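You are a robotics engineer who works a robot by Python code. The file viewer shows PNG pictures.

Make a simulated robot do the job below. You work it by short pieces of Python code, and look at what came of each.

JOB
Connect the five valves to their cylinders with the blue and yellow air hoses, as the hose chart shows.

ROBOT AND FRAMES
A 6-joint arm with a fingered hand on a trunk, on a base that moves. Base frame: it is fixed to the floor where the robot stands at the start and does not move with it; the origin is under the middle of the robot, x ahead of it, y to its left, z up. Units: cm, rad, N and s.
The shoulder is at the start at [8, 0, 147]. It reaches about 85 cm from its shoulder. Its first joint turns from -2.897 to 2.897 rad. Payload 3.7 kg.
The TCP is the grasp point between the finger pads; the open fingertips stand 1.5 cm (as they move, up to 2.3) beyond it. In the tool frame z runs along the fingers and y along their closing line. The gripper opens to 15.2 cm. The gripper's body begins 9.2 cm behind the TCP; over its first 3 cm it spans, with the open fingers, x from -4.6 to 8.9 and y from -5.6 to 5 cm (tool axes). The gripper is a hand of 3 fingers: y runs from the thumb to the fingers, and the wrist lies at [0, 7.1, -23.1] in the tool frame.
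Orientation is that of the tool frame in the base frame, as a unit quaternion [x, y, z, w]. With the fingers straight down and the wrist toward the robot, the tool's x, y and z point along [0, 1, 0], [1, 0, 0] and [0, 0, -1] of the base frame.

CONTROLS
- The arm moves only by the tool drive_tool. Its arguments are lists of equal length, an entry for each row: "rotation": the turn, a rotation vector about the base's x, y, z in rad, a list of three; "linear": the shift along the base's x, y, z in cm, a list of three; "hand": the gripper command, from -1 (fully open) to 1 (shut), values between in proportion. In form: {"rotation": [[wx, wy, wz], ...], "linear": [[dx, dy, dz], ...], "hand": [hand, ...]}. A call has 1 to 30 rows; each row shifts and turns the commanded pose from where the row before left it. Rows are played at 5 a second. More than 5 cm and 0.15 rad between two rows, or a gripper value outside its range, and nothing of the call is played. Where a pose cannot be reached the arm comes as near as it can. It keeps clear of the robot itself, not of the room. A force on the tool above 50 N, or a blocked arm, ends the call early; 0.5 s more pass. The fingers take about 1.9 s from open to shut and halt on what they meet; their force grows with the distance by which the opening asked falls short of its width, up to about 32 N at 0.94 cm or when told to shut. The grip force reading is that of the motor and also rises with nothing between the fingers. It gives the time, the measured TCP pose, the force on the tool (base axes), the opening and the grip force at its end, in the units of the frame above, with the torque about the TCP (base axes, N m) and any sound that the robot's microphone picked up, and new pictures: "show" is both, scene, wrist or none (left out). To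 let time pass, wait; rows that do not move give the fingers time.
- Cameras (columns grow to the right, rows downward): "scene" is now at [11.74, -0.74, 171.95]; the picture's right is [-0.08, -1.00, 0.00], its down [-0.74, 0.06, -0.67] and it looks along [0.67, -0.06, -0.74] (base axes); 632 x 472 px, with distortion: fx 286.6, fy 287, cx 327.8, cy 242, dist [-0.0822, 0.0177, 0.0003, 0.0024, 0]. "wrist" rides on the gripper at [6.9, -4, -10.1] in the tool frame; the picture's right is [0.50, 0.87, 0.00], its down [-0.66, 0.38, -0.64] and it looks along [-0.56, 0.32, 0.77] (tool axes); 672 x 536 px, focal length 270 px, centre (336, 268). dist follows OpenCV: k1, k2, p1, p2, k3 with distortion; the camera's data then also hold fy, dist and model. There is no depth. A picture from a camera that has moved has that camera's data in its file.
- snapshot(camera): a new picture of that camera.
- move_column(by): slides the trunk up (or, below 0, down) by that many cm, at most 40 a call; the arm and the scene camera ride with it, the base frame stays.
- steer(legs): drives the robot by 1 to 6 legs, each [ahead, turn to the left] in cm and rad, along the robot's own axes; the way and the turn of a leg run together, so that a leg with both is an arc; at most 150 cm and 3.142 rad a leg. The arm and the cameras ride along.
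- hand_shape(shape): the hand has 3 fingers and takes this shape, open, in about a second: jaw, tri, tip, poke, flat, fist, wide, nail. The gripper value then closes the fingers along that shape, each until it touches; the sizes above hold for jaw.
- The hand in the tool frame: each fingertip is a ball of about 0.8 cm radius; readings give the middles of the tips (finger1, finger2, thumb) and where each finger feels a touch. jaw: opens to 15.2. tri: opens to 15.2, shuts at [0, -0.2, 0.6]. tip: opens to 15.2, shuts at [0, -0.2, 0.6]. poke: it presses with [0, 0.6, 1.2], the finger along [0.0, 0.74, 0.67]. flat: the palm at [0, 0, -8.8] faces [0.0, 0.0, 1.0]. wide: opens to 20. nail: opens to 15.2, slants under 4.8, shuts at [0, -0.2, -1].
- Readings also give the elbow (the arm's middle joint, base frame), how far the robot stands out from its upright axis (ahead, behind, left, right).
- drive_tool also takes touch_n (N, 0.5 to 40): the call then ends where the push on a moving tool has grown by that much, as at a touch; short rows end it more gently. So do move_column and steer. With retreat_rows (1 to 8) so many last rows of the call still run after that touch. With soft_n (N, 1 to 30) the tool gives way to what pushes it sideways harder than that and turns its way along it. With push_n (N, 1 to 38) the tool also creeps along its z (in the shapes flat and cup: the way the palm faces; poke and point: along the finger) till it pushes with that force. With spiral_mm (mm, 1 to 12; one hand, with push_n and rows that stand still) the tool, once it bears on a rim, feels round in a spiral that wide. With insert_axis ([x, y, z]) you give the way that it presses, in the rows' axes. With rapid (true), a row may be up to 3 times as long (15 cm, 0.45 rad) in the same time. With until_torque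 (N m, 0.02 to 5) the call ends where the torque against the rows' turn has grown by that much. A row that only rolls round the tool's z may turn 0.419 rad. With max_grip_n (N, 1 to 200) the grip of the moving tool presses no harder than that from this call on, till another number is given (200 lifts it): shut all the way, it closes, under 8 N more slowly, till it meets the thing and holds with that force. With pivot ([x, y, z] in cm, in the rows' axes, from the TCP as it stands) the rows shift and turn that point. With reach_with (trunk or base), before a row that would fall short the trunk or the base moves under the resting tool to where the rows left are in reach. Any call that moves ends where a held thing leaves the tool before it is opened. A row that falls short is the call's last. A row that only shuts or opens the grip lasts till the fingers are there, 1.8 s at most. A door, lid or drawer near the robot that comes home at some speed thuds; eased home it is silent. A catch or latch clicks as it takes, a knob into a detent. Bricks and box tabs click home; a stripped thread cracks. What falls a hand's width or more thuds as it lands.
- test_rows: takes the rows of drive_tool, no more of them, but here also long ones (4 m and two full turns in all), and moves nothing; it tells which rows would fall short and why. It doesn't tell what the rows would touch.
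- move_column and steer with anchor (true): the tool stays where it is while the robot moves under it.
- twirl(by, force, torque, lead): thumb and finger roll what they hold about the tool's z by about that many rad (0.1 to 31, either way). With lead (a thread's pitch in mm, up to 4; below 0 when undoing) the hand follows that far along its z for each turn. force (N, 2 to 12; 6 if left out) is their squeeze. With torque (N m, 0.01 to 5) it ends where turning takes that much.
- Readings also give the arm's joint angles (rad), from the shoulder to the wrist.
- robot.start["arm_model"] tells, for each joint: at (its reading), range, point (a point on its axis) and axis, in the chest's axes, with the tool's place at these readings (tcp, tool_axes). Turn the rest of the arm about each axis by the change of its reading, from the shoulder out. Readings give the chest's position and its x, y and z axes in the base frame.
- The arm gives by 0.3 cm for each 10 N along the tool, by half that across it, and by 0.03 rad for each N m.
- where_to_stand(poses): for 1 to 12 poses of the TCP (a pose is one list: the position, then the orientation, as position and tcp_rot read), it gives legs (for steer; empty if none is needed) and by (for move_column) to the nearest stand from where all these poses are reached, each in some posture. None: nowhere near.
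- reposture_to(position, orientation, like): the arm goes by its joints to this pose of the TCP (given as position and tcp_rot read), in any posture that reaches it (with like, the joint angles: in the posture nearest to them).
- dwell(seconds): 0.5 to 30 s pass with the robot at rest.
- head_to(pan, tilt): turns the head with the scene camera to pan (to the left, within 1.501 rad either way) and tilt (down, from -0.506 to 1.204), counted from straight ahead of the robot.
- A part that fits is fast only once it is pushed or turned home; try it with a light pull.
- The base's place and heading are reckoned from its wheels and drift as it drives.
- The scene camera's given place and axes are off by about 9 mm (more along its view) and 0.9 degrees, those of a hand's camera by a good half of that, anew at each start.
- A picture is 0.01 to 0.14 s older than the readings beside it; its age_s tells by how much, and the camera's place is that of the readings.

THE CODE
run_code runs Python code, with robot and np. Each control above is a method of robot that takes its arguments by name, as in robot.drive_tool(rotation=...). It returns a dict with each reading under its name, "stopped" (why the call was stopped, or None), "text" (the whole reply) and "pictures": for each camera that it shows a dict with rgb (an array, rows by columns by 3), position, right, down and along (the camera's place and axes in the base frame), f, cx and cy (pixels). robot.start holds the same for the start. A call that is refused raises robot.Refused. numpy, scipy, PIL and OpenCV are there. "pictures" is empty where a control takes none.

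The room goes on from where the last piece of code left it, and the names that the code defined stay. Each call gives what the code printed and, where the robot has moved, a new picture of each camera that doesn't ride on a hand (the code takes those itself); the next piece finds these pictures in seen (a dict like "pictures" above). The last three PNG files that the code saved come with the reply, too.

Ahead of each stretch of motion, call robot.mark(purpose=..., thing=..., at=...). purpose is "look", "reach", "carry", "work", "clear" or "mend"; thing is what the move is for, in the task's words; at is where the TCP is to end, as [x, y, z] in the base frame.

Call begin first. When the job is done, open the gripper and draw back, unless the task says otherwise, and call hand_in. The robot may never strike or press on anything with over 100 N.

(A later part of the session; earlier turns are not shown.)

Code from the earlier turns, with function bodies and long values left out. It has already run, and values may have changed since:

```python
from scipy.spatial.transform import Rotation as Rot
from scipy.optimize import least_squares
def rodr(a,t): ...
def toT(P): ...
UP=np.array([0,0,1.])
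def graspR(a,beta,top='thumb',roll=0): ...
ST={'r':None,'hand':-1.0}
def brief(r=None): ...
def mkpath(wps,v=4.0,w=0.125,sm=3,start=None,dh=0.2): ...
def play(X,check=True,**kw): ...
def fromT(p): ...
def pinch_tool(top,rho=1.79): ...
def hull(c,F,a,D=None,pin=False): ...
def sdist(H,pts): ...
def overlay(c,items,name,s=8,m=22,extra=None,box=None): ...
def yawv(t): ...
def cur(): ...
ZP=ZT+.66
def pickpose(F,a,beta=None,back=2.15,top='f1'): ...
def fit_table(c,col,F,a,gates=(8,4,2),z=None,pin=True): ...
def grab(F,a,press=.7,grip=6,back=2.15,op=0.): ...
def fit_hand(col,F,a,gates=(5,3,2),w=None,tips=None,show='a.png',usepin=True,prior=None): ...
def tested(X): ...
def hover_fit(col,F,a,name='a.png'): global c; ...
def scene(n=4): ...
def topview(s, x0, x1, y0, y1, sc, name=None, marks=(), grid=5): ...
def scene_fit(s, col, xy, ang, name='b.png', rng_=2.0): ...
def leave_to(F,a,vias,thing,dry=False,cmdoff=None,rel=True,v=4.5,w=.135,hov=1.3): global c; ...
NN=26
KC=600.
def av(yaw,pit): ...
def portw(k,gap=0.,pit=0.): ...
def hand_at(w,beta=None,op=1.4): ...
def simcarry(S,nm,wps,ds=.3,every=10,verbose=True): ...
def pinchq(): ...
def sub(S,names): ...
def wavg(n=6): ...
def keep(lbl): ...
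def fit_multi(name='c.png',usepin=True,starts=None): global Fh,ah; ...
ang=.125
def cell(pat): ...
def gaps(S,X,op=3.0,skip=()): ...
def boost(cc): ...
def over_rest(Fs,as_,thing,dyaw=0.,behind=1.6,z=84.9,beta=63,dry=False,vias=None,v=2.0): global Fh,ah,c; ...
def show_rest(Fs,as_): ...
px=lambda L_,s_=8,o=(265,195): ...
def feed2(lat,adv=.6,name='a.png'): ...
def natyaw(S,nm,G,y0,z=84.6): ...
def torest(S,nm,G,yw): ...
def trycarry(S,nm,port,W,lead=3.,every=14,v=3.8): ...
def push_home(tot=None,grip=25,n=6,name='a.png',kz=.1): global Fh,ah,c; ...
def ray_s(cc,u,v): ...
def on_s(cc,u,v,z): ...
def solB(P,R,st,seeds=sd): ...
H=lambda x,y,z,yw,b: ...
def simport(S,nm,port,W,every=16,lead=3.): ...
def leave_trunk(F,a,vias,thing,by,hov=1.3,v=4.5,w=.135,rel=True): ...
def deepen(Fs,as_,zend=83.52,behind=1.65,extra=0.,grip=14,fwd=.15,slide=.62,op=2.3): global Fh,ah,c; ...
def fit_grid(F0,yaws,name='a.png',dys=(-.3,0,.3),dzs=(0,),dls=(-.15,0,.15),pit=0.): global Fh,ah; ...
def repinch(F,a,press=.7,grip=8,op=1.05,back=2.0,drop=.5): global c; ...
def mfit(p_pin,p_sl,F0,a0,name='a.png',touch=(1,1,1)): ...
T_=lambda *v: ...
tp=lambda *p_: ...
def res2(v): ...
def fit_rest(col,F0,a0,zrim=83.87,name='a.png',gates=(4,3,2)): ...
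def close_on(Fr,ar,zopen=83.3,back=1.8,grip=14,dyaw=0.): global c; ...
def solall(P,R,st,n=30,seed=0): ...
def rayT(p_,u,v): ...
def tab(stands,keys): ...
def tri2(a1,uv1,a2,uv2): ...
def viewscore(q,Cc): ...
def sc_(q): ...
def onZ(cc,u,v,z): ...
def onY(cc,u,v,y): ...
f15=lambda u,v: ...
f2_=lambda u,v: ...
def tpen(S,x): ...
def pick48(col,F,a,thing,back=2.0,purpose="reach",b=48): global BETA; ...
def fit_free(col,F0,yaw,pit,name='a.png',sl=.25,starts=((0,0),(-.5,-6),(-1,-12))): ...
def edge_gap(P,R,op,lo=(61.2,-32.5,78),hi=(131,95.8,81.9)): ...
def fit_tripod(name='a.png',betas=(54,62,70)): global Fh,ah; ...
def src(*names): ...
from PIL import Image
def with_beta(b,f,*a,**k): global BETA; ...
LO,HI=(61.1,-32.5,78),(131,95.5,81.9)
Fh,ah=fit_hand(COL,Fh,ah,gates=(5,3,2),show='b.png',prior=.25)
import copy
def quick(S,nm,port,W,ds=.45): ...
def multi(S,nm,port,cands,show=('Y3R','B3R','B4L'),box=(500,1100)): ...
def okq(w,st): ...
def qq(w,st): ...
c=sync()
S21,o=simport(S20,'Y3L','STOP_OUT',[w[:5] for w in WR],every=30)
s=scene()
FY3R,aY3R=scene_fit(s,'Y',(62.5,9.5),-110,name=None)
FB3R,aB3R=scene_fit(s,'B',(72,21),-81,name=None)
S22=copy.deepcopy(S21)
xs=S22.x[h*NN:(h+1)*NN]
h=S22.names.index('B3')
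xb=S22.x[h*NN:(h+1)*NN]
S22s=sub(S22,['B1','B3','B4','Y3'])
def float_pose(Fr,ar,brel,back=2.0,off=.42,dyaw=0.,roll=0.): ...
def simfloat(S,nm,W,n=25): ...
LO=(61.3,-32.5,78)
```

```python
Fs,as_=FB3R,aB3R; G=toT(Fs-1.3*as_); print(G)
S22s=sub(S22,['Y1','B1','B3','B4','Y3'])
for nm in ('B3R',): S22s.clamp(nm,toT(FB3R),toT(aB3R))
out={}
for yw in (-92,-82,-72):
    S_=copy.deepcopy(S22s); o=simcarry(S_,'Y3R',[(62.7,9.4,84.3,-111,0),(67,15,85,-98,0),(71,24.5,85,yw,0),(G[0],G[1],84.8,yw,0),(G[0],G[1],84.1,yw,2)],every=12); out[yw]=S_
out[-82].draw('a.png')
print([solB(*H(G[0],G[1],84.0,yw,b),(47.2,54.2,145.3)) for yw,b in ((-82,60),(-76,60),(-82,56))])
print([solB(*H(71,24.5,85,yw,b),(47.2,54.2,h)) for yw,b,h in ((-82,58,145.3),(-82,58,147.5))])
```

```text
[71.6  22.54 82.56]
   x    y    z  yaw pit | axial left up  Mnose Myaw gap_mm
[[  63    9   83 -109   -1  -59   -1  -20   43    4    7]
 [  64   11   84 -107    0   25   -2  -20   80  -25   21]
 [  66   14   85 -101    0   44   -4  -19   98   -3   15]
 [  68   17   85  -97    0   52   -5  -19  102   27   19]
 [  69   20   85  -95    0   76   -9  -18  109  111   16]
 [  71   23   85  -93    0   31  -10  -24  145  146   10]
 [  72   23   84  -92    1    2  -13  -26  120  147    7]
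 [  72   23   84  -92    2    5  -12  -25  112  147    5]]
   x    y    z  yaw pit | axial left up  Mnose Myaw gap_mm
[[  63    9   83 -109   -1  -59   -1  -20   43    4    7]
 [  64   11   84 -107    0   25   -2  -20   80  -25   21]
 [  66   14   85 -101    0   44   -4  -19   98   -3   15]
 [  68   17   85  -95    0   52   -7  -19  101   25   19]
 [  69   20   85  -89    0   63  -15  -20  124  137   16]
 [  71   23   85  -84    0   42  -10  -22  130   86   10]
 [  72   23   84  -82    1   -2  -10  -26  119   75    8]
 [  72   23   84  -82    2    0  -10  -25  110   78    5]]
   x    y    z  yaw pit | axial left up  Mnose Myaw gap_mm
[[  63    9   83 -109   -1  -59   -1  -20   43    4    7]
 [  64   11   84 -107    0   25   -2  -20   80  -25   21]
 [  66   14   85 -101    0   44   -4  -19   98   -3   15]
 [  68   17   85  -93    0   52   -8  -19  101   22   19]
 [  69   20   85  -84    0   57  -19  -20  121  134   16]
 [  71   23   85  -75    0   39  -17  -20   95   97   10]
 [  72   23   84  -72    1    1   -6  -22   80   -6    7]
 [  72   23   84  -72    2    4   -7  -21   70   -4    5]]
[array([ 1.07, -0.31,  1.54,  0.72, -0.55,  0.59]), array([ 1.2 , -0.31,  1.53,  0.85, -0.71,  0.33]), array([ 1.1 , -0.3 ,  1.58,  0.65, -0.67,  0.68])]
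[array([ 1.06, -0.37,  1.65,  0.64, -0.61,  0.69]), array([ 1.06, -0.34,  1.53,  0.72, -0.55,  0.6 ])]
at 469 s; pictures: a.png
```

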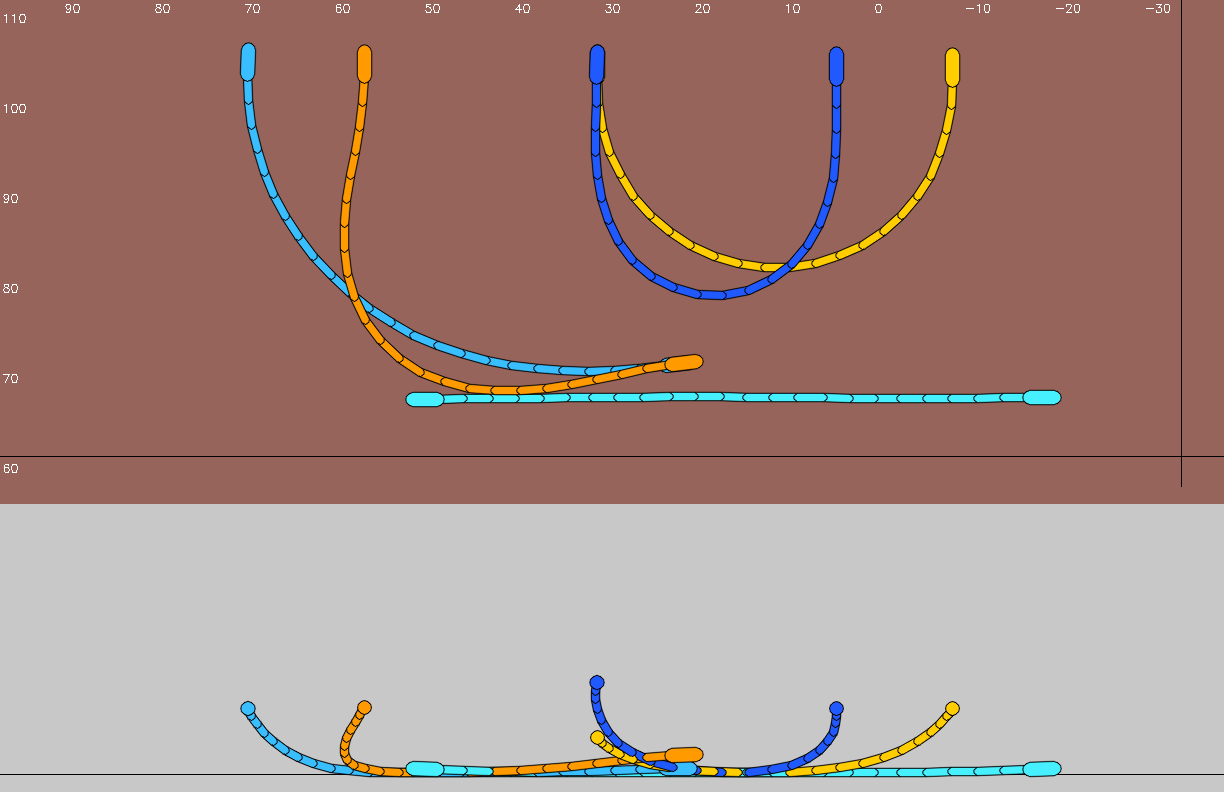

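```python
def testposes(ps,hand=0.):
    P,R=cur(); rot=[];lin=[]
    for P1,R1 in ps:
        rot.append(Rot.from_matrix(R1@R.T).as_rotvec().tolist()); lin.append((P1-P).tolist()); P,R=P1,R1
    print(robot.test_rows(rotation=rot,linear=lin,hand=[hand]*len(ps))['text'])
testposes([H(92,48,96,-20,60),H(78,28,96,-60,52),H(62.7,9.3,82.9,-111,48),H(67,15,85,-96,52),H(71,24.5,85,-76,58),H(71.6,22.5,83.4,-73,60)])
vias=[((95,52,96),.15),((80,30,97),.55),((65.5,13,90),.93)]
with_beta(48,leave_to,FY3R,aY3R,vias,'x',dry=True)
```

```text
would fall short: row 2, 3, 4, 5, 6 (row 2: the arm would meet the robot's body; short by 21.9 cm and 0.646 rad; another posture of the arm reaches the last pose; with reach_with the robot looks for a place from which the rows are in reach)
fingertips at the last pose, as now bent (base frame): [[74.6, 4.8, 85.3], [73.7, 5.7, 83.7], [75.7, 5.9, 83.6]]
[[  0.1    0.01   1.19   1.2   -0.73  -0.24   0.   104.04  57.39  89.62   0.15   5.05]
 [  0.1   -0.01   1.22   1.19  -0.74  -0.22   0.   103.51  57.44  89.84   0.68   5.26]
 [  0.11  -0.09   1.39   1.1   -0.78  -0.11   0.   101.62  57.46  91.78   2.58   7.2 ]
 [  0.12  -0.21   1.59   1.01  -0.75   0.09   0.    98.73  55.07  93.62   5.43   8.98]
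 [  0.22  -0.38   1.84   0.87  -0.71   0.38   0.    93.32  49.35  95.95  10.87  11.26]
 [  0.45  -0.46   1.95   0.83  -0.76   0.49   0.    88.41  42.34  96.44  15.61  11.83]
 [  0.74  -0.48   2.03   0.8   -0.88   0.57   0.    83.55  35.21  96.76  20.22  12.31]
 [  0.98  -0.43   2.03   0.74  -0.96   0.69   0.    78.64  28.52  96.14  23.13  11.89]
 [  1.13  -0.35   1.95   0.64  -0.96   0.84   0.    73.65  22.56  93.93  25.63   9.75]
 [  1.24  -0.22   1.81   0.51  -0.94   1.02   0.    68.65  16.69  91.52  28.6    7.41]
 [  1.31  -0.06   1.58   0.4   -0.87   1.19   0.    64.21  11.28  88.54  31.74   4.52]
 [  1.33   0.02   1.4    0.38  -0.78   1.21   0.    62.69   9.32  85.84  32.94   1.86]
 [  1.33   0.03   1.37   0.39  -0.76   1.2    0.    62.69   9.32  85.36  32.94   1.38]]
at 469 s; pictures: scene
```

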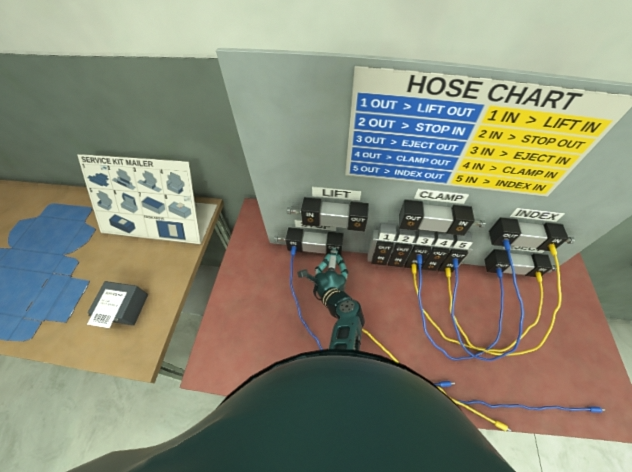

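```python
vias=[((98,52,97),.12),((91,34,100),.45),((78,17,96),.78),((65,10.5,89.5),.97)]
with_beta(48,leave_to,FY3R,aY3R,vias,'x',dry=True)
base_=[H(98,52,97,-12,70),H(95,43,99,-30,65),H(91,34,100,-50,60),H(84,25,98,-70,56),H(78,17,96,-87,52),H(62.7,9.3,82.9,-111,48),H(67,15,85,-96,52)]
for end in ([H(71,24.5,85,-76,58),H(71.6,22.5,83.4,-73,60)],[H(71.3,23.3,85,-76,56),H(71.6,22.5,83.4,-73,60)],[H(71.6,22.5,84.8,-73,58),H(71.6,22.5,83.4,-73,58)]):
    testposes(base_+end); print([solB(*e,(47.2,54.2,145.3))[1].round(2) for e in end])
```

```text
[[  0.1    0.01   1.19   1.2   -0.73  -0.24   0.   104.04  57.39  89.62   0.15   5.05]
 [  0.1   -0.01   1.22   1.19  -0.74  -0.22   0.   103.51  57.44  89.84   0.68   5.26]
 [  0.11  -0.09   1.39   1.1   -0.78  -0.11   0.   101.62  57.46  91.78   2.58   7.2 ]
 [  0.14  -0.18   1.6    0.99  -0.79   0.11   0.    99.76  54.63  94.43   4.4    9.79]
 [  0.25  -0.29   1.84   0.82  -0.8    0.44   0.    96.53  48.22  97.63   7.67  12.96]
 [  0.4   -0.31   1.95   0.71  -0.83   0.67   0.    93.75  41.08  98.82  10.32  14.25]
 [  0.55  -0.29   2.01   0.59  -0.89   0.89   0.    90.56  34.    99.53  13.27  15.13]
 [  0.73  -0.26   2.     0.52  -0.93   1.03   0.    85.8   27.2   98.4   16.04  14.15]
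 [  0.9   -0.19   1.93   0.44  -0.97   1.16   0.    80.65  20.46  96.82  18.7   12.63]
 [  1.06  -0.12   1.82   0.38  -0.96   1.23   0.    74.57  15.3   94.28  22.92  10.16]
 [  1.23  -0.06   1.66   0.36  -0.91   1.25   0.    67.58  11.79  90.69  28.67   6.65]
 [  1.32   0.01   1.46   0.37  -0.82   1.23   0.    63.17   9.57  86.98  32.5    2.99]
 [  1.33   0.03   1.37   0.39  -0.76   1.2    0.    62.69   9.32  85.36  32.94   1.38]
 [  1.33   0.03   1.37   0.39  -0.76   1.2    0.    62.69   9.32  85.36  32.94   1.38]]
every row is in reach
fingertips at the last pose, as now bent (base frame): [[74.6, 4.9, 85.3], [73.7, 5.7, 83.7], [75.7, 5.9, 83.6]]
[np.float64(-0.37), np.float64(-0.29)]
every row is in reach
fingertips at the last pose, as now bent (base frame): [[74.6, 4.9, 85.3], [73.7, 5.7, 83.7], [75.7, 5.9, 83.6]]
[np.float64(-0.33), np.float64(-0.29)]
every row is in reach
fingertips at the last pose, as now bent (base frame): [[74.6, 4.8, 85.2], [73.7, 5.7, 83.7], [75.7, 5.9, 83.6]]
[np.float64(-0.3), np.float64(-0.28)]
at 469 s; pictures: scene
```

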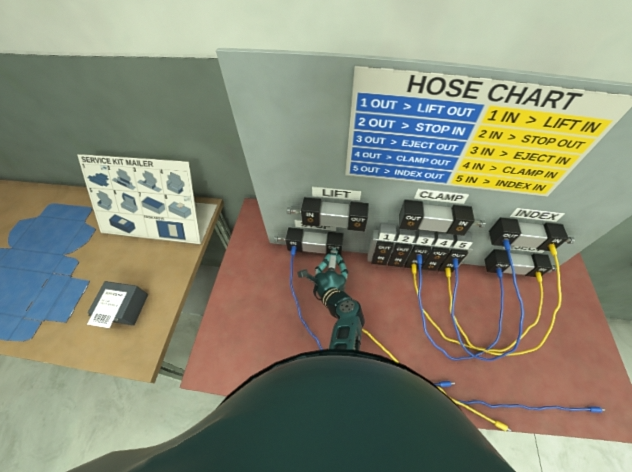

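```python
with_beta(48,leave_to,FY3R,aY3R,vias,"the right plug of the yellow hose from STOP OUT, for 2 IN")
F,a=hover_fit('Y',FY3R,aY3R); Image.fromarray(c['rgb']).save('w.png')
```

```text
t 476.4 stop None P [63.06, -5.14, 85.25] F [-0.2, -0.5, -0.3] w 2.52 ff 0.0 q [1.33, 0.028, 0.0, 1.368, 0.374, -0.756, 1.208] chest z 145.42
   fingertips [[1.94, 1.15, 0.57], [-1.84, 1.04, 0.6], [0.01, -2.28, 0.59]]
   joints allow a turn about the tool's z of [1.92, -5.236]
plug [61.66  7.27 82.56] [-0.37 -0.93 -0.  ] 0.43 123
at 476 s; pictures: scene, c.png, a.png, w.png
```

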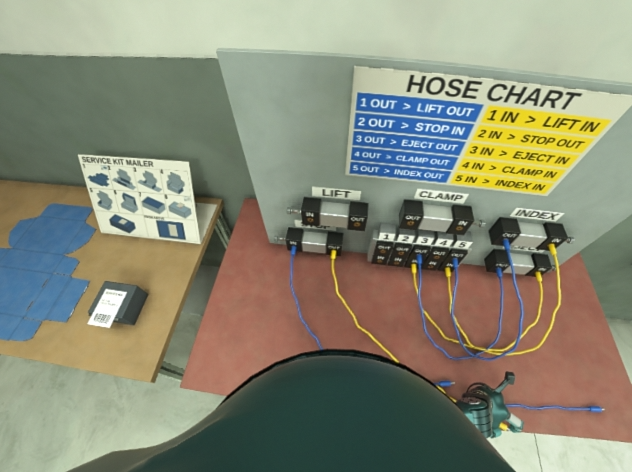

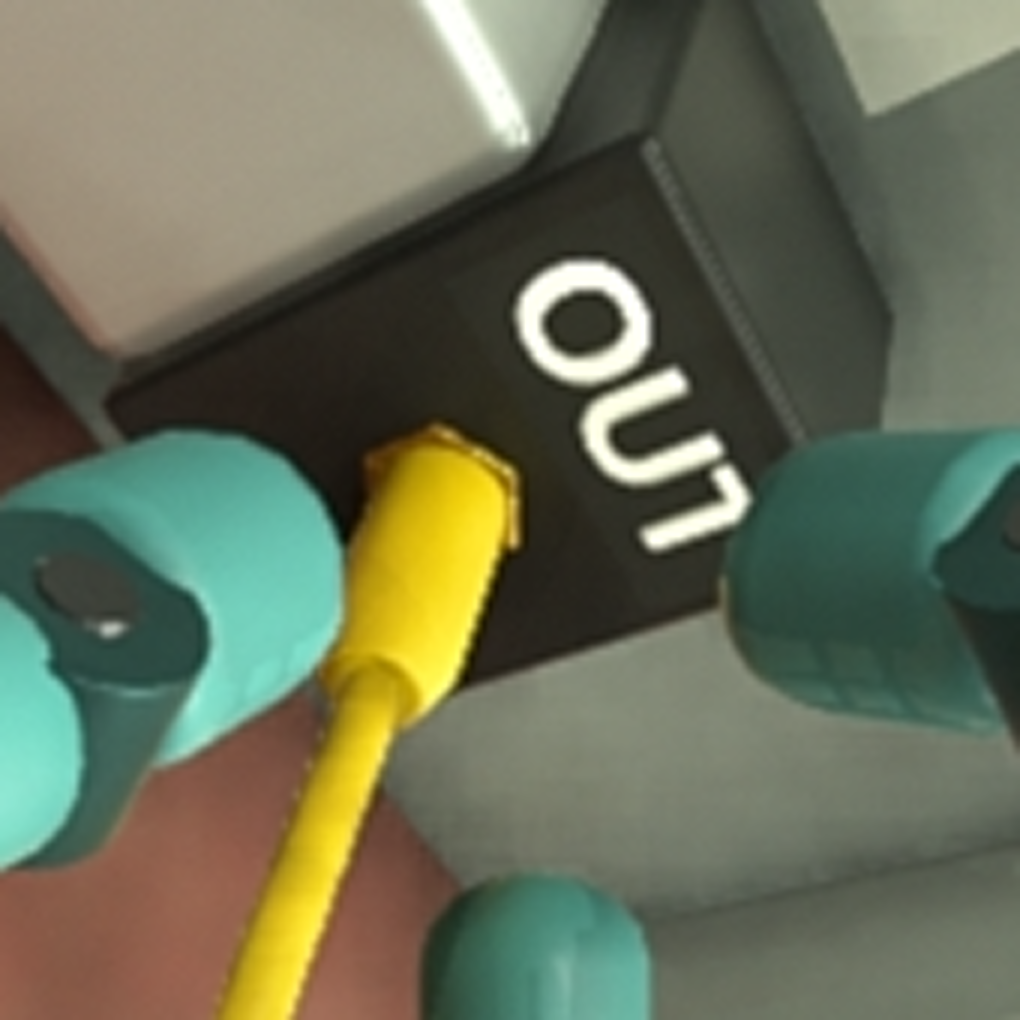

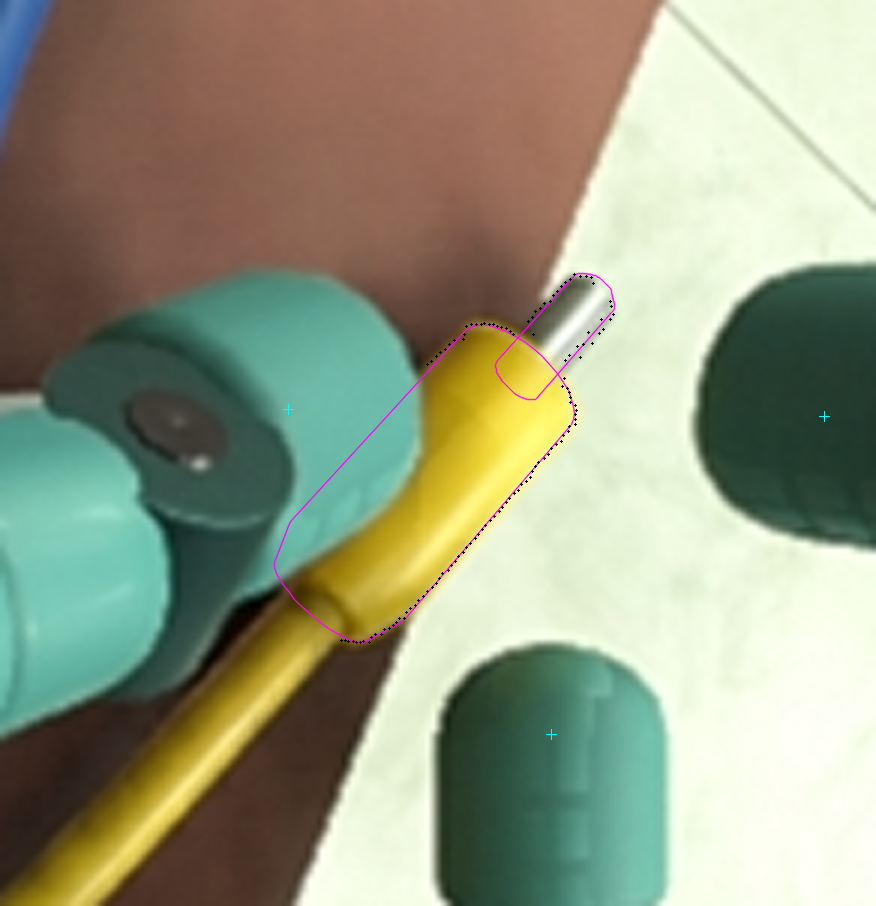

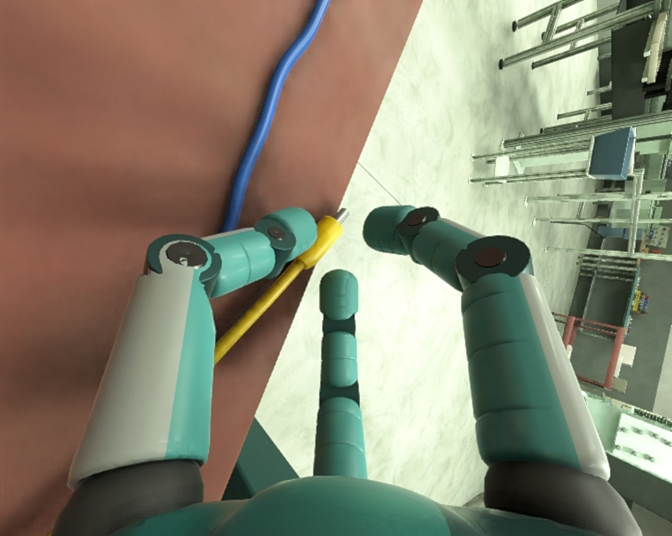

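```python
print([onZ(c,*p_,81.9).round(2).tolist() for p_ in ((360,160),(420,5),(260,412))])
COL='Y'; F0=F.copy(); a0=a.copy()
robot.mark(purpose="reach",thing="the right plug of the yellow hose from STOP OUT, for 2 IN",at=with_beta(48,pickpose,F,a)[0].tolist())
c=with_beta(48,grab,F,a,press=.5,grip=8,op=1.05,back=2.0); c=wavg(4); P,R=cur()
fit_multi('c.png',starts=[(R.T@(F0-P),R.T@a0)]); pinchq(); keep('picked'); print('world',toT(P+R@Fh),ang(toT(R@ah)))
```

```text
[[61.11, 2.62, 81.9], [61.33, -8.98, 81.9], [60.96, 18.12, 81.9]]
t 478.4 stop None P [62.92, -5.29, 83.75] F [-0.1, -0.1, 3.2] w 1.53 ff 8.3 q [1.342, 0.051, 0.0, 1.283, 0.424, -0.702, 1.148] chest z 145.32
   mean force [0.41, 0.64, 3.55]
   fingertips [[0.62, 0.33, 0.22], [-1.3, 0.79, 0.47], [0.03, -1.37, 0.57]]
   touch [[0.27, 0.28, 1.17], [-1.09, 0.27, 0.56], [-0.37, -0.98, 0.86]]
   joints allow a turn about the tool's z of [0.698, -5.236]
tips [[62.26, 8.48, 84.19], [61.28, 9.69, 82.95], [63.6, 8.67, 82.95]]
inhand F [0.23 0.31 2.2 ] a [0.52 0.35 0.78] beta 51.5 lat -2.6 d [1.51 1.3  1.28] back [1.34 1.97 1.97] n 53 20 rms 0.29
d23 2.54 offset(touch) -0.21 offset(fit) -0.22 top 0.7 True
world [61.66  7.39 82.6 ] [-113.7    -3.67]
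at 478 s; pictures: scene, c.png
```

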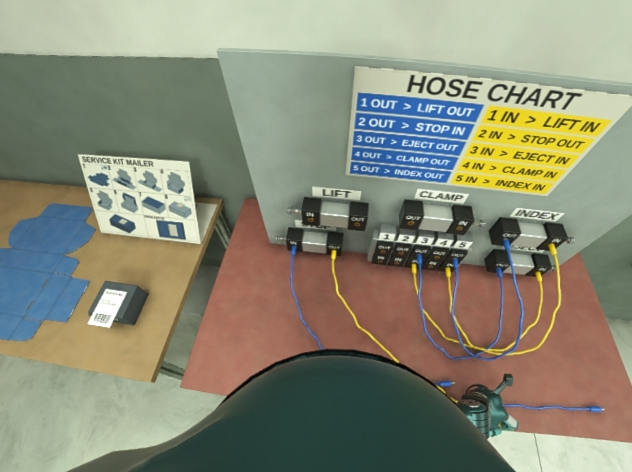

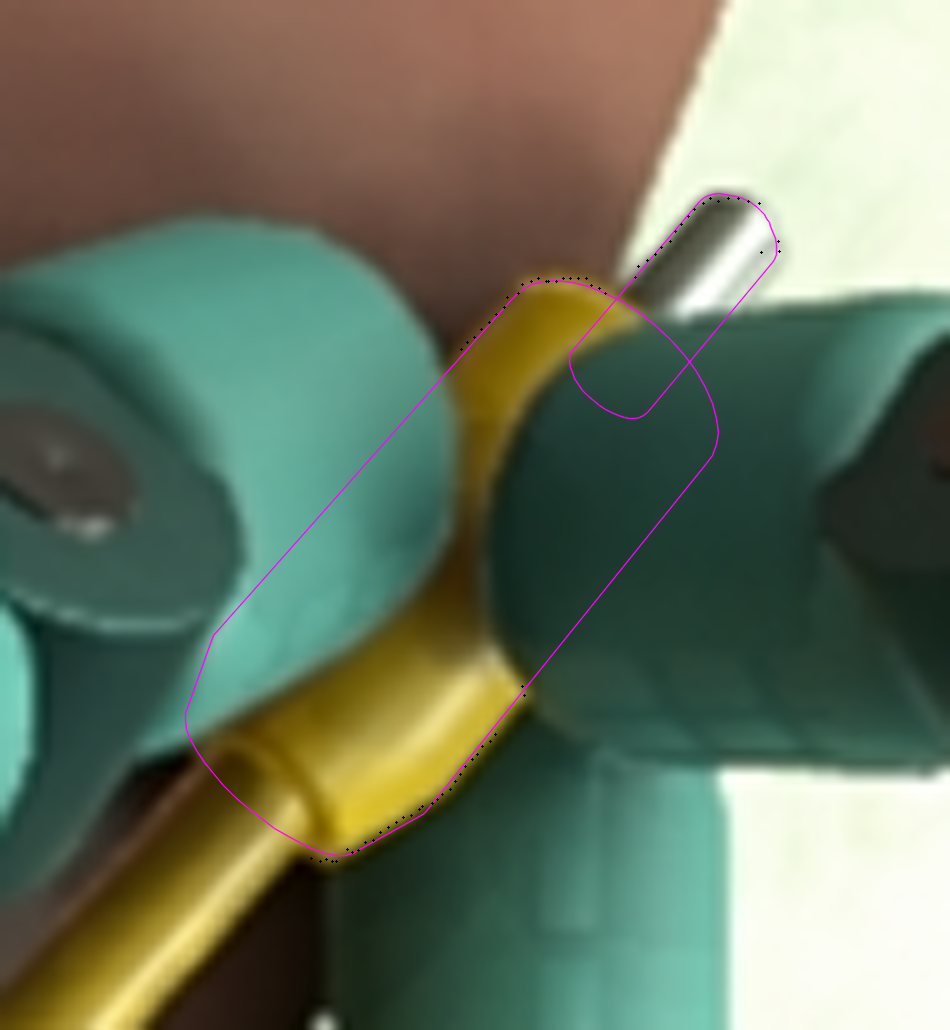

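```python
for ov,yw in (((71.3,24.2),-75),((72.2,24.2),-75),((73,24),-75),((72.4,24.2),-70)):
    S_=copy.deepcopy(S22s); o=simcarry(S_,'Y3R',[(62.5,9.3,84.3,-112,0),(67.5,15,85,-97,0),(*ov,85,yw-3,0),(G[0],G[1],84.8,yw,0),(G[0],G[1],84.1,yw,2)],verbose=False)
    print(ov,yw,o[-3:,5:10].mean(0).round(0),np.abs(o[8:,5:10]).max(0).round(0))
    S_.unclamp('Y3R'); F0_=S_.pose('Y3R')[0]
    for i in range(6): S_.step()
    print('   free',(S_.pose('Y3R')[0]-F0_).round(2))
```

```text
(71.3, 24.2) -75 [  1.  -6. -25. 107.   6.] [ 66.  18.  28. 140. 156.]
   free [-3.08 -0.62 -1.61]
(72.2, 24.2) -75 [ -0.  -6. -25. 108.   8.] [ 66.  17.  29. 147. 163.]
   free [-2.58 -0.57 -1.61]
(73, 24) -75 [ -0.  -6. -25. 107.   4.] [ 68.  17.  29. 146. 168.]
   free [-2.86 -0.58 -1.61]
(72.4, 24.2) -70 [  0.  -3. -23.  97. -46.] [ 63.  19.  27. 134. 152.]
   free [-2.58 -0.64 -1.63]
at 478 s; pictures: none, as the robot has not moved
```

```python
def tryrest(S,nm,W,G,yw):
    S_=copy.deepcopy(S); o=simcarry(S_,nm,W+[(G[0],G[1],84.8,yw,0),(G[0],G[1],83.9,yw,2)],verbose=False); ld=o[-2:,5:10].mean(0)
    # let the plug turn freely about its support
    F_,a_=S_.pose(nm); pin=(S_.end(nm),F_-2*a_); S_.unclamp(nm)
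    for i in range(6): S_.step(pin=pin)
    F1,a1=S_.pose(nm); i,j=S_.end(nm); f=KC*(.3*S_.x[i]+.7*S_.x[j]-pin[1]); l_=np.cross([0,0,1.],a1)
    print(W[-1],yw,'held',ld.round(0),'max',np.abs(o[8:,5:10]).max(0).round(0),'pinned yaw/pit',ang(a1).round(0),'f ax,left,up',(f@a1).round(1),(f@l_).round(1),f[2].round(1)); return S_
w0=(62.5,9.3,84.3,-112,0)
for W,yw in (([(67.5,15,85,-97,0),(72.2,24.2,85,-78,0)],-75),([(69,15,85,-97,0),(75.5,24,85,-80,0)],-76),([(69,15,85,-97,0),(75,24,85,-90,0)],-78),([(69,15,85,-97,0),(74,26,85,-84,0)],-76),([(68,15,86,-97,3),(73,24,87,-85,4)],-76)):
    S_=tryrest(S22s,'Y3R',[w0]+W,G,yw)
```

```text
(72.2, 24.2, 85, -78, 0) -75 held [ 11.  -8. -11.  73.  16.] max [ 67.  17.  29. 146. 159.] pinned yaw/pit [-74.   7.] f ax,left,up 8.5 -8.5 20.6
(75.5, 24, 85, -80, 0) -76 held [  9.   0. -10.  68. -99.] max [152.  14.  30. 145. 218.] pinned yaw/pit [-84.   6.] f ax,left,up 28.9 -8.6 21.4
(75, 24, 85, -90, 0) -78 held [  1.   2. -12.  80. -93.] max [147.  11.  31. 146. 190.] pinned yaw/pit [-85.   7.] f ax,left,up 21.3 -6.7 24.2
(74, 26, 85, -84, 0) -76 held [  -2.    8.  -12.   82. -135.] max [136.  18.  38. 185. 159.] pinned yaw/pit [-85.   6.] f ax,left,up 13.7 -4.2 22.4
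(73, 24, 87, -85, 4) -76 held [   9.    1.  -10.   65. -106.] max [147.  13.  30. 158. 154.] pinned yaw/pit [-85.   6.] f ax,left,up 29.5 -9.0 20.4
at 478 s; pictures: none, as the robot has not moved
```

```python
vs=[((68.5,15,85),.4),((73.6,24.9,85),.9)]
over_rest(Fs,as_,'x',dyaw=2,beta=58,z=84.8,behind=1.3,vias=vs,dry=True)
over_rest(Fs,as_,"the yellow plug for 2 IN, onto the loose blue sleeve as a rest for a deeper grip",dyaw=2,beta=58,z=84.8,behind=1.3,vias=vs,v=2.0)
P,R=cur(); print('rear rim',toT(P+R@(Fh-2.86*ah)),'centre',toT(P+R@pinch_tool('f1',1.5)))
Image.fromarray(boost(c)['rgb']).save('b.png')
```

```text
[[ 1.34  0.05  1.27  0.43 -0.69  1.14  0.   62.47  9.08 83.51 33.2  -0.18]
 [ 1.34  0.05  1.3   0.42 -0.72  1.16  0.   62.47  9.08 84.2  33.2   0.5 ]
 [ 1.32  0.    1.39  0.41 -0.75  1.16  0.   63.54 10.13 85.19 32.21  1.49]
 [ 1.25 -0.07  1.47  0.42 -0.73  1.12  0.   66.16 12.7  85.66 29.86  1.95]
 [ 1.16 -0.15  1.53  0.44 -0.7   1.07  0.   68.66 15.63 85.95 27.74  2.25]
 [ 1.08 -0.22  1.58  0.46 -0.66  1.03  0.   70.55 19.02 86.   26.32  2.3 ]
 [ 0.98 -0.3   1.62  0.46 -0.6   1.    0.   72.32 22.5  86.   25.1   2.3 ]
 [ 1.01 -0.33  1.62  0.58 -0.6   0.8   0.   72.55 23.66 85.91 25.46  2.22]
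 [ 1.12 -0.32  1.6   0.7  -0.67  0.59  0.   71.59 22.63 85.8  26.69  2.12]
 [ 1.12 -0.32  1.6   0.7  -0.67  0.59  0.   71.59 22.63 85.8  26.69  2.12]]
t 482.0 stop None P [74.83, 5.75, 86.08] F [-0.7, -0.6, 0.1] w 1.5 ff 3.8 q [1.115, -0.323, 0.0, 1.607, 0.7, -0.665, 0.602] chest z 145.45
   fingertips [[0.96, 0.46, 0.4], [-1.35, 0.82, 0.6], [0.01, -1.5, 0.61]]
   touch [None, [-1.11, 0.11, 0.71], [-0.34, -0.99, 0.6]]
   joints allow a turn about the tool's z of [0.698, -4.712]
inhand F [0.21 0.23 2.34] a [0.51 0.33 0.79] beta 52.6 lat -1.6 d [1.79 1.37 1.36] back [1.08 1.98 2.04] n 44 25 rms 0.23
d23 2.69 offset(touch) -0.11 offset(fit) -0.22 top 1.06 False
pinch [71.53 22.6  84.79] [-82.49   5.56] rest is left by 0.07 behind its front 1.37 tips z [85.01 85.04]
rear rim [71.43 23.35 84.72] centre [71.57 22.55 85.03]
at 482 s; pictures: scene, a.png, b.png
```

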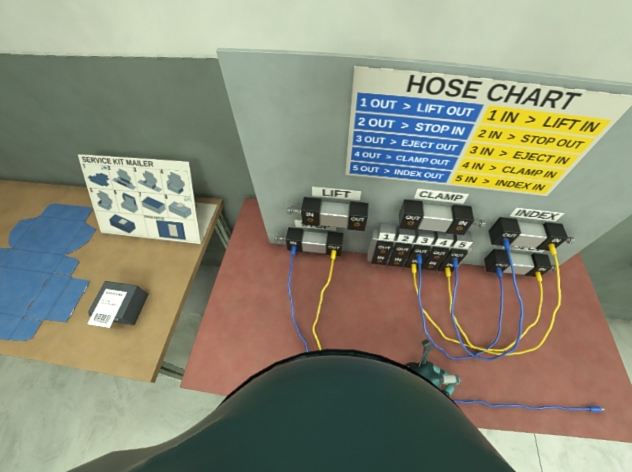

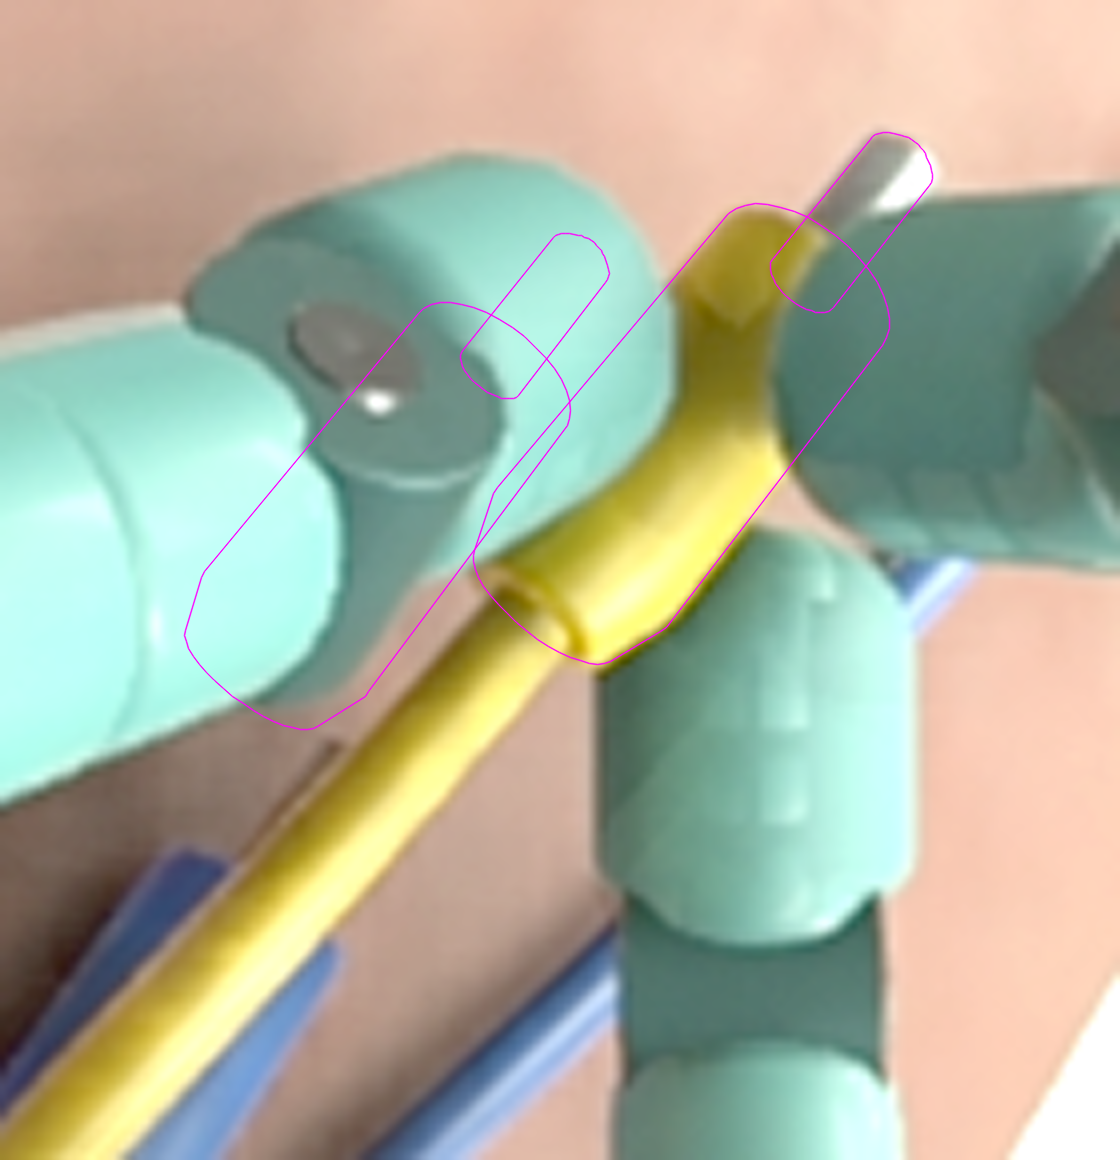

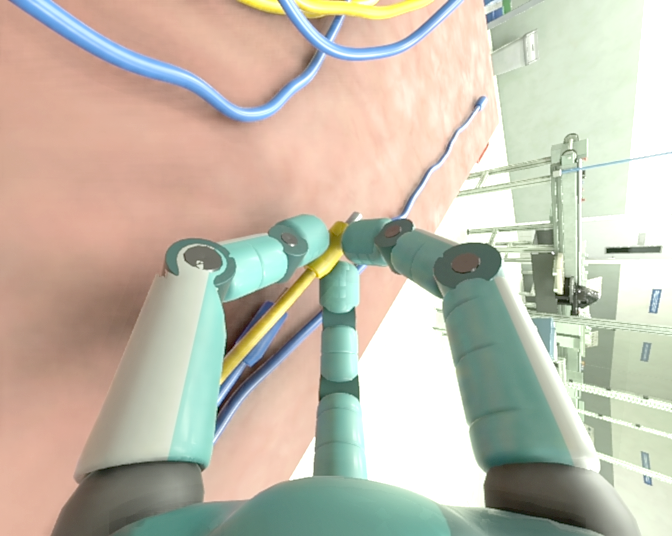

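```python
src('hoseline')
print(onZ(c,272,308,82.56),onZ(c,245,352,82.56))
F1=fromT(onZ(c,273,312,82.56)); F1[2]=ZP
Fs2,as2,q,e=fit_table(c,'B',F1,yawv(np.radians(-92)),gates=(10,6,4,3,2)); print(toT(Fs2),ang(toT(as2)),e,len(q))
overlay(boost(c),[(Fs2,as2,q)],'a.png',8,box=(205,260,345,420))
print([onZ(c,*p_,82.21).round(2).tolist() for p_ in ((320,317),(290,338),(260,368),(235,402),(218,435),(403,215),(415,190),(440,160))])
print([onZ(c,*p_,82.21).round(2).tolist() for p_ in ((232,385),(220,403))])
```

```text
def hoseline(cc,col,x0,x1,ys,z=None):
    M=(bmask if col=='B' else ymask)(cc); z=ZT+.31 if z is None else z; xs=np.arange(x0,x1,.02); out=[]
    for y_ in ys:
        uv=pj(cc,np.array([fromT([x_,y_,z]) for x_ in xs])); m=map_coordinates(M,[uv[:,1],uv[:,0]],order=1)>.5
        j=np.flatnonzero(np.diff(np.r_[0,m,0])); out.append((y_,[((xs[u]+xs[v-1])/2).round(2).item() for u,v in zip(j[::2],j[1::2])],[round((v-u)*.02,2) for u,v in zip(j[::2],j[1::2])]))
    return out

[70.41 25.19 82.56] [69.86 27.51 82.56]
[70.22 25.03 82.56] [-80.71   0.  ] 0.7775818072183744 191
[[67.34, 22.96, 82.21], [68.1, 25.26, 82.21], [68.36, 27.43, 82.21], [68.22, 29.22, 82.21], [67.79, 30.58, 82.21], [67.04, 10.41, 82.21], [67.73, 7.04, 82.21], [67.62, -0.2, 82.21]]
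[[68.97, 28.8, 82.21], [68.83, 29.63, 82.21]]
at 482 s; pictures: a.png
```

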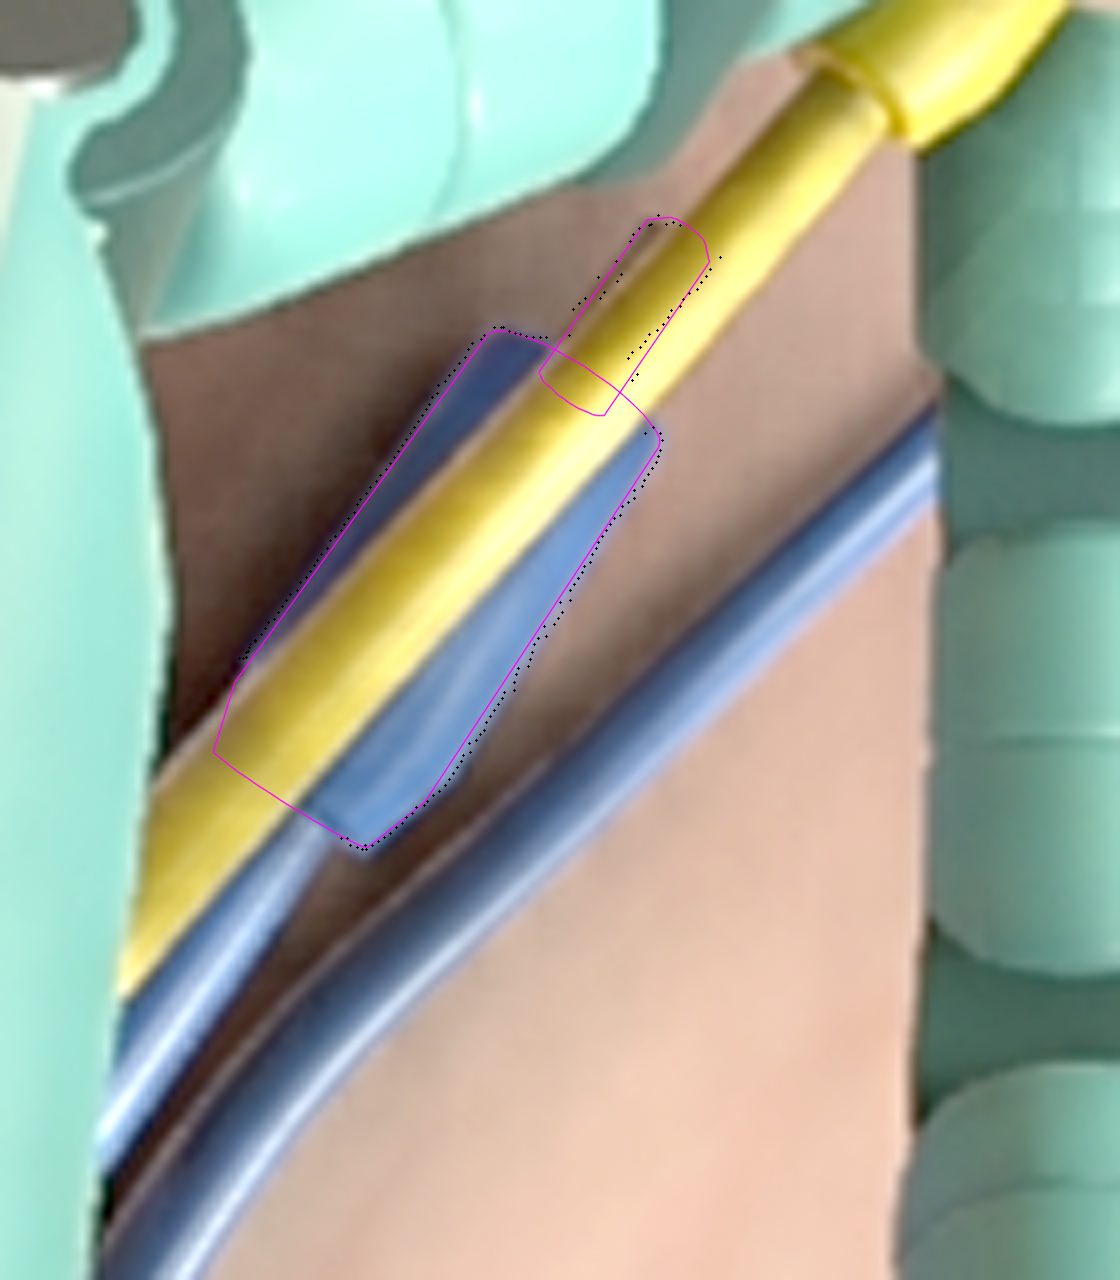

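```python
print(ST['r']['trunk travel left (down, up)'],ST['r']['elbow'],toT(np.array(ST['r']['elbow'])))
for bh in (1.3,.6):
    G=toT(Fs2-bh*as2)
    for yw,b,ro in ((-78,58,0),(-78,54,0),(-70,56,0),(-78,58,-10),(-74,56,-10)):
        ps=[hand_at(np.array([G[0],G[1],z,yw,0,ro]),beta=np.radians(b)) for z in (84.6,83.3)]
        print(bh,yw,b,ro,[solB(*p_,(47.2,54.2,h))[:2].round(2).tolist() for p_ in ps[:1] for h in (145.4,147.8)],end=' ')
        P,R=cur(); rot=[];lin=[]
        for P1,R1 in ps: rot.append(Rot.from_matrix(R1@R.T).as_rotvec().tolist()); lin.append((P1-P).tolist()); P,R=P1,R1
        print(robot.test_rows(rotation=rot,linear=lin,hand=[ST['hand']]*2)['text'].split('\n')[0][:130])
```

```text
[-81.4, 2.6] [64.71, 47.17, 112.11] [ 52.25  60.68 112.11]
1.3 -78 58 0 [[1.16, -0.42], [1.16, -0.38]] every row is in reach
1.3 -78 54 0 [[1.18, -0.4], [1.18, -0.37]] every row is in reach
1.3 -70 56 0 [[1.35, -0.39], [1.35, -0.36]] every row is in reach
1.3 -78 58 -10 [[0.95, -0.41], [0.95, -0.37]] every row is in reach
1.3 -74 56 -10 [[1.05, -0.4], [1.05, -0.37]] every row is in reach
0.6 -78 58 0 [[1.17, -0.4], [1.17, -0.37]] every row is in reach
0.6 -78 54 0 [[1.19, -0.39], [1.19, -0.35]] every row is in reach
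0.6 -70 56 0 [[1.35, -0.37], [1.35, -0.34]] every row is in reach
0.6 -78 58 -10 [[0.97, -0.39], [0.97, -0.36]] every row is in reach
0.6 -74 56 -10 [[1.06, -0.38], [1.06, -0.35]] every row is in reach
at 482 s; pictures: scene
```

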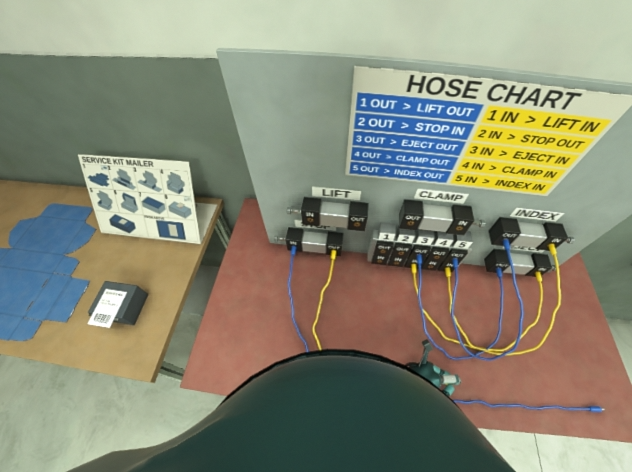

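```python
G=toT(Fs2-2.2*as2)
Pe,Re=hand_at(np.array([G[0],G[1],84.8,-77,0]),beta=np.radians(57))
robot.mark(purpose="carry",thing="the yellow plug for 2 IN, onto the loose blue sleeve as a rest for a deeper grip",at=Pe.tolist())
r=play(tested(mkpath([(Pe,Re,None,1.2)],w=.1,sm=2))); brief(); c=wavg(4)
Fh,ah=fit_hand(COL,Fh,ah,gates=(5,3,2),show=None,prior=.25); pinchq(); show_rest(Fs2,as2)
P,R=cur(); print('rear rim',toT(P+R@(Fh-2.86*ah)))
Image.fromarray(boost(c)['rgb']).save('b.png')
```

```text
t 483.6 stop None P [74.06, 10.68, 85.79] F [0.2, -0.2, 0.0] w 1.5 ff 3.6 q [1.189, -0.443, 0.0, 1.684, 0.791, -0.742, 0.426] chest z 145.45
   fingertips [[0.96, 0.46, 0.4], [-1.35, 0.82, 0.6], [0.01, -1.5, 0.61]]
   touch [None, [-1.14, 0.15, 0.76], [-0.43, -1.0, 0.64]]
   joints allow a turn about the tool's z of [1.222, -4.712]
inhand F [0.23 0.25 2.32] a [0.52 0.34 0.79] beta 51.8 lat -1.9 d [1.78 1.37 1.36] back [1.06 1.98 2.05] n 44 26 rms 0.32
d23 2.69 offset(touch) -0.17 offset(fit) -0.22 top 1.06 False
pinch [69.69 27.2  84.51] [-78.76   5.11] rest is left by 0.17 behind its front 2.23 tips z [84.73 84.74]
rear rim [69.54 27.95 84.44]
at 484 s; pictures: scene, a.png, b.png
```

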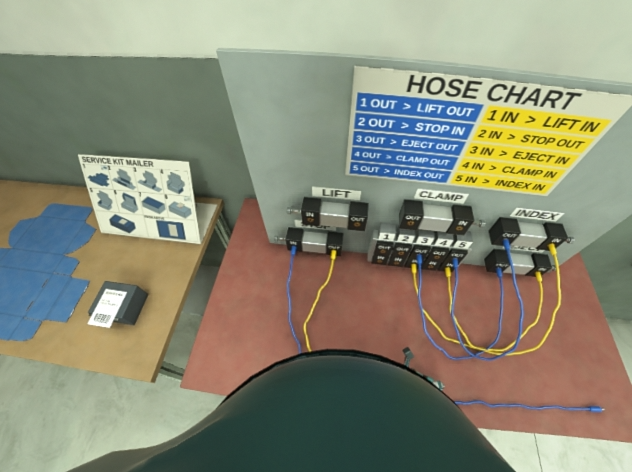

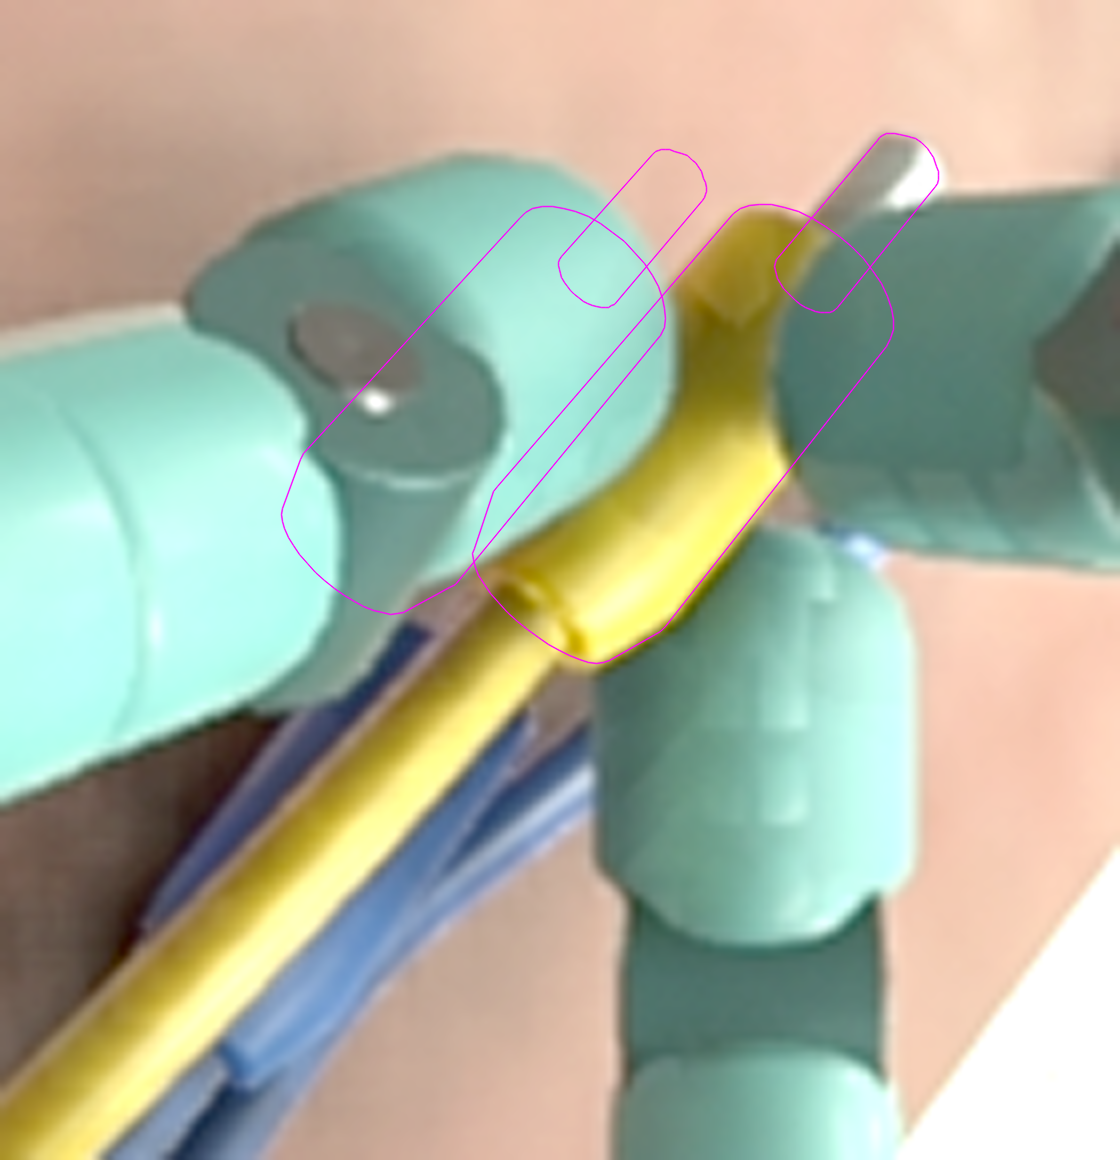

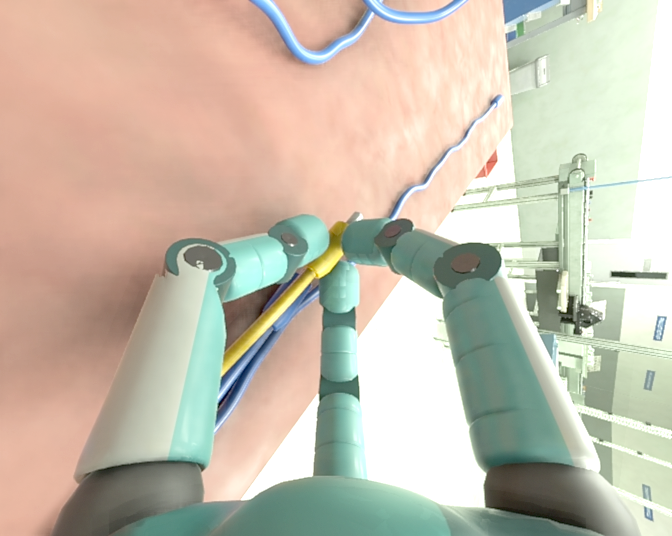

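```python
def fit_table_pts(cc,pts,F0,yaw):
    un=lambda v:(fromT([v[0],v[1],ZP]),fromT(av(np.degrees(v[2]),0)))
    o=least_squares(lambda v:sdist(hull(cc,*un(v))[1],np.array(pts,float)),[F0[0],F0[1],np.radians(yaw)]); print(o.x[:2].round(2),np.degrees(o.x[2]).round(1),o.fun.round(1)); return un(o.x)
zp=lambda u,v:(245+u/8-.5,195+v/8-.5)
pts=[zp(*p_) for p_ in ((410,620),(430,628),(530,715),(528,735),(140,930),(200,835),(290,712),(250,1088),(225,1050),(480,820),(420,905))]
Fs3,as3=fit_table_pts(c,pts,(69.3,28.3),-75)
overlay(boost(c),[(Fs3,as3,np.array(pts))],'a.png',9,box=(215,245,335,395))
print('B4',[onZ(c,*p_,82.21).round(2).tolist() for p_ in ((317,291),(297,308),(275,333),(250,372),(235,400),(219,425),(352,263),(396,212),(405,195))])
print(ST['r']['joint angles'])
```

```text
[68.59 27.61] -77.7 [-0.4 -0.5 -0.1 -0.   0.1  1.   1.3  1.2 -1.9  1.1  1. ]
B4 [[67.1, 26.8, 82.21], [67.24, 28.49, 82.21], [67.11, 30.29, 82.21], [66.54, 32.36, 82.21], [66.06, 33.59, 82.21], [65.77, 34.68, 82.21], [66.7, 23.27, 82.21], [67.09, 16.46, 82.21], [67.65, 14.41, 82.21]]
[1.189, -0.443, 0.0, 1.684, 0.791, -0.742, 0.426]
at 484 s; pictures: a.png
```

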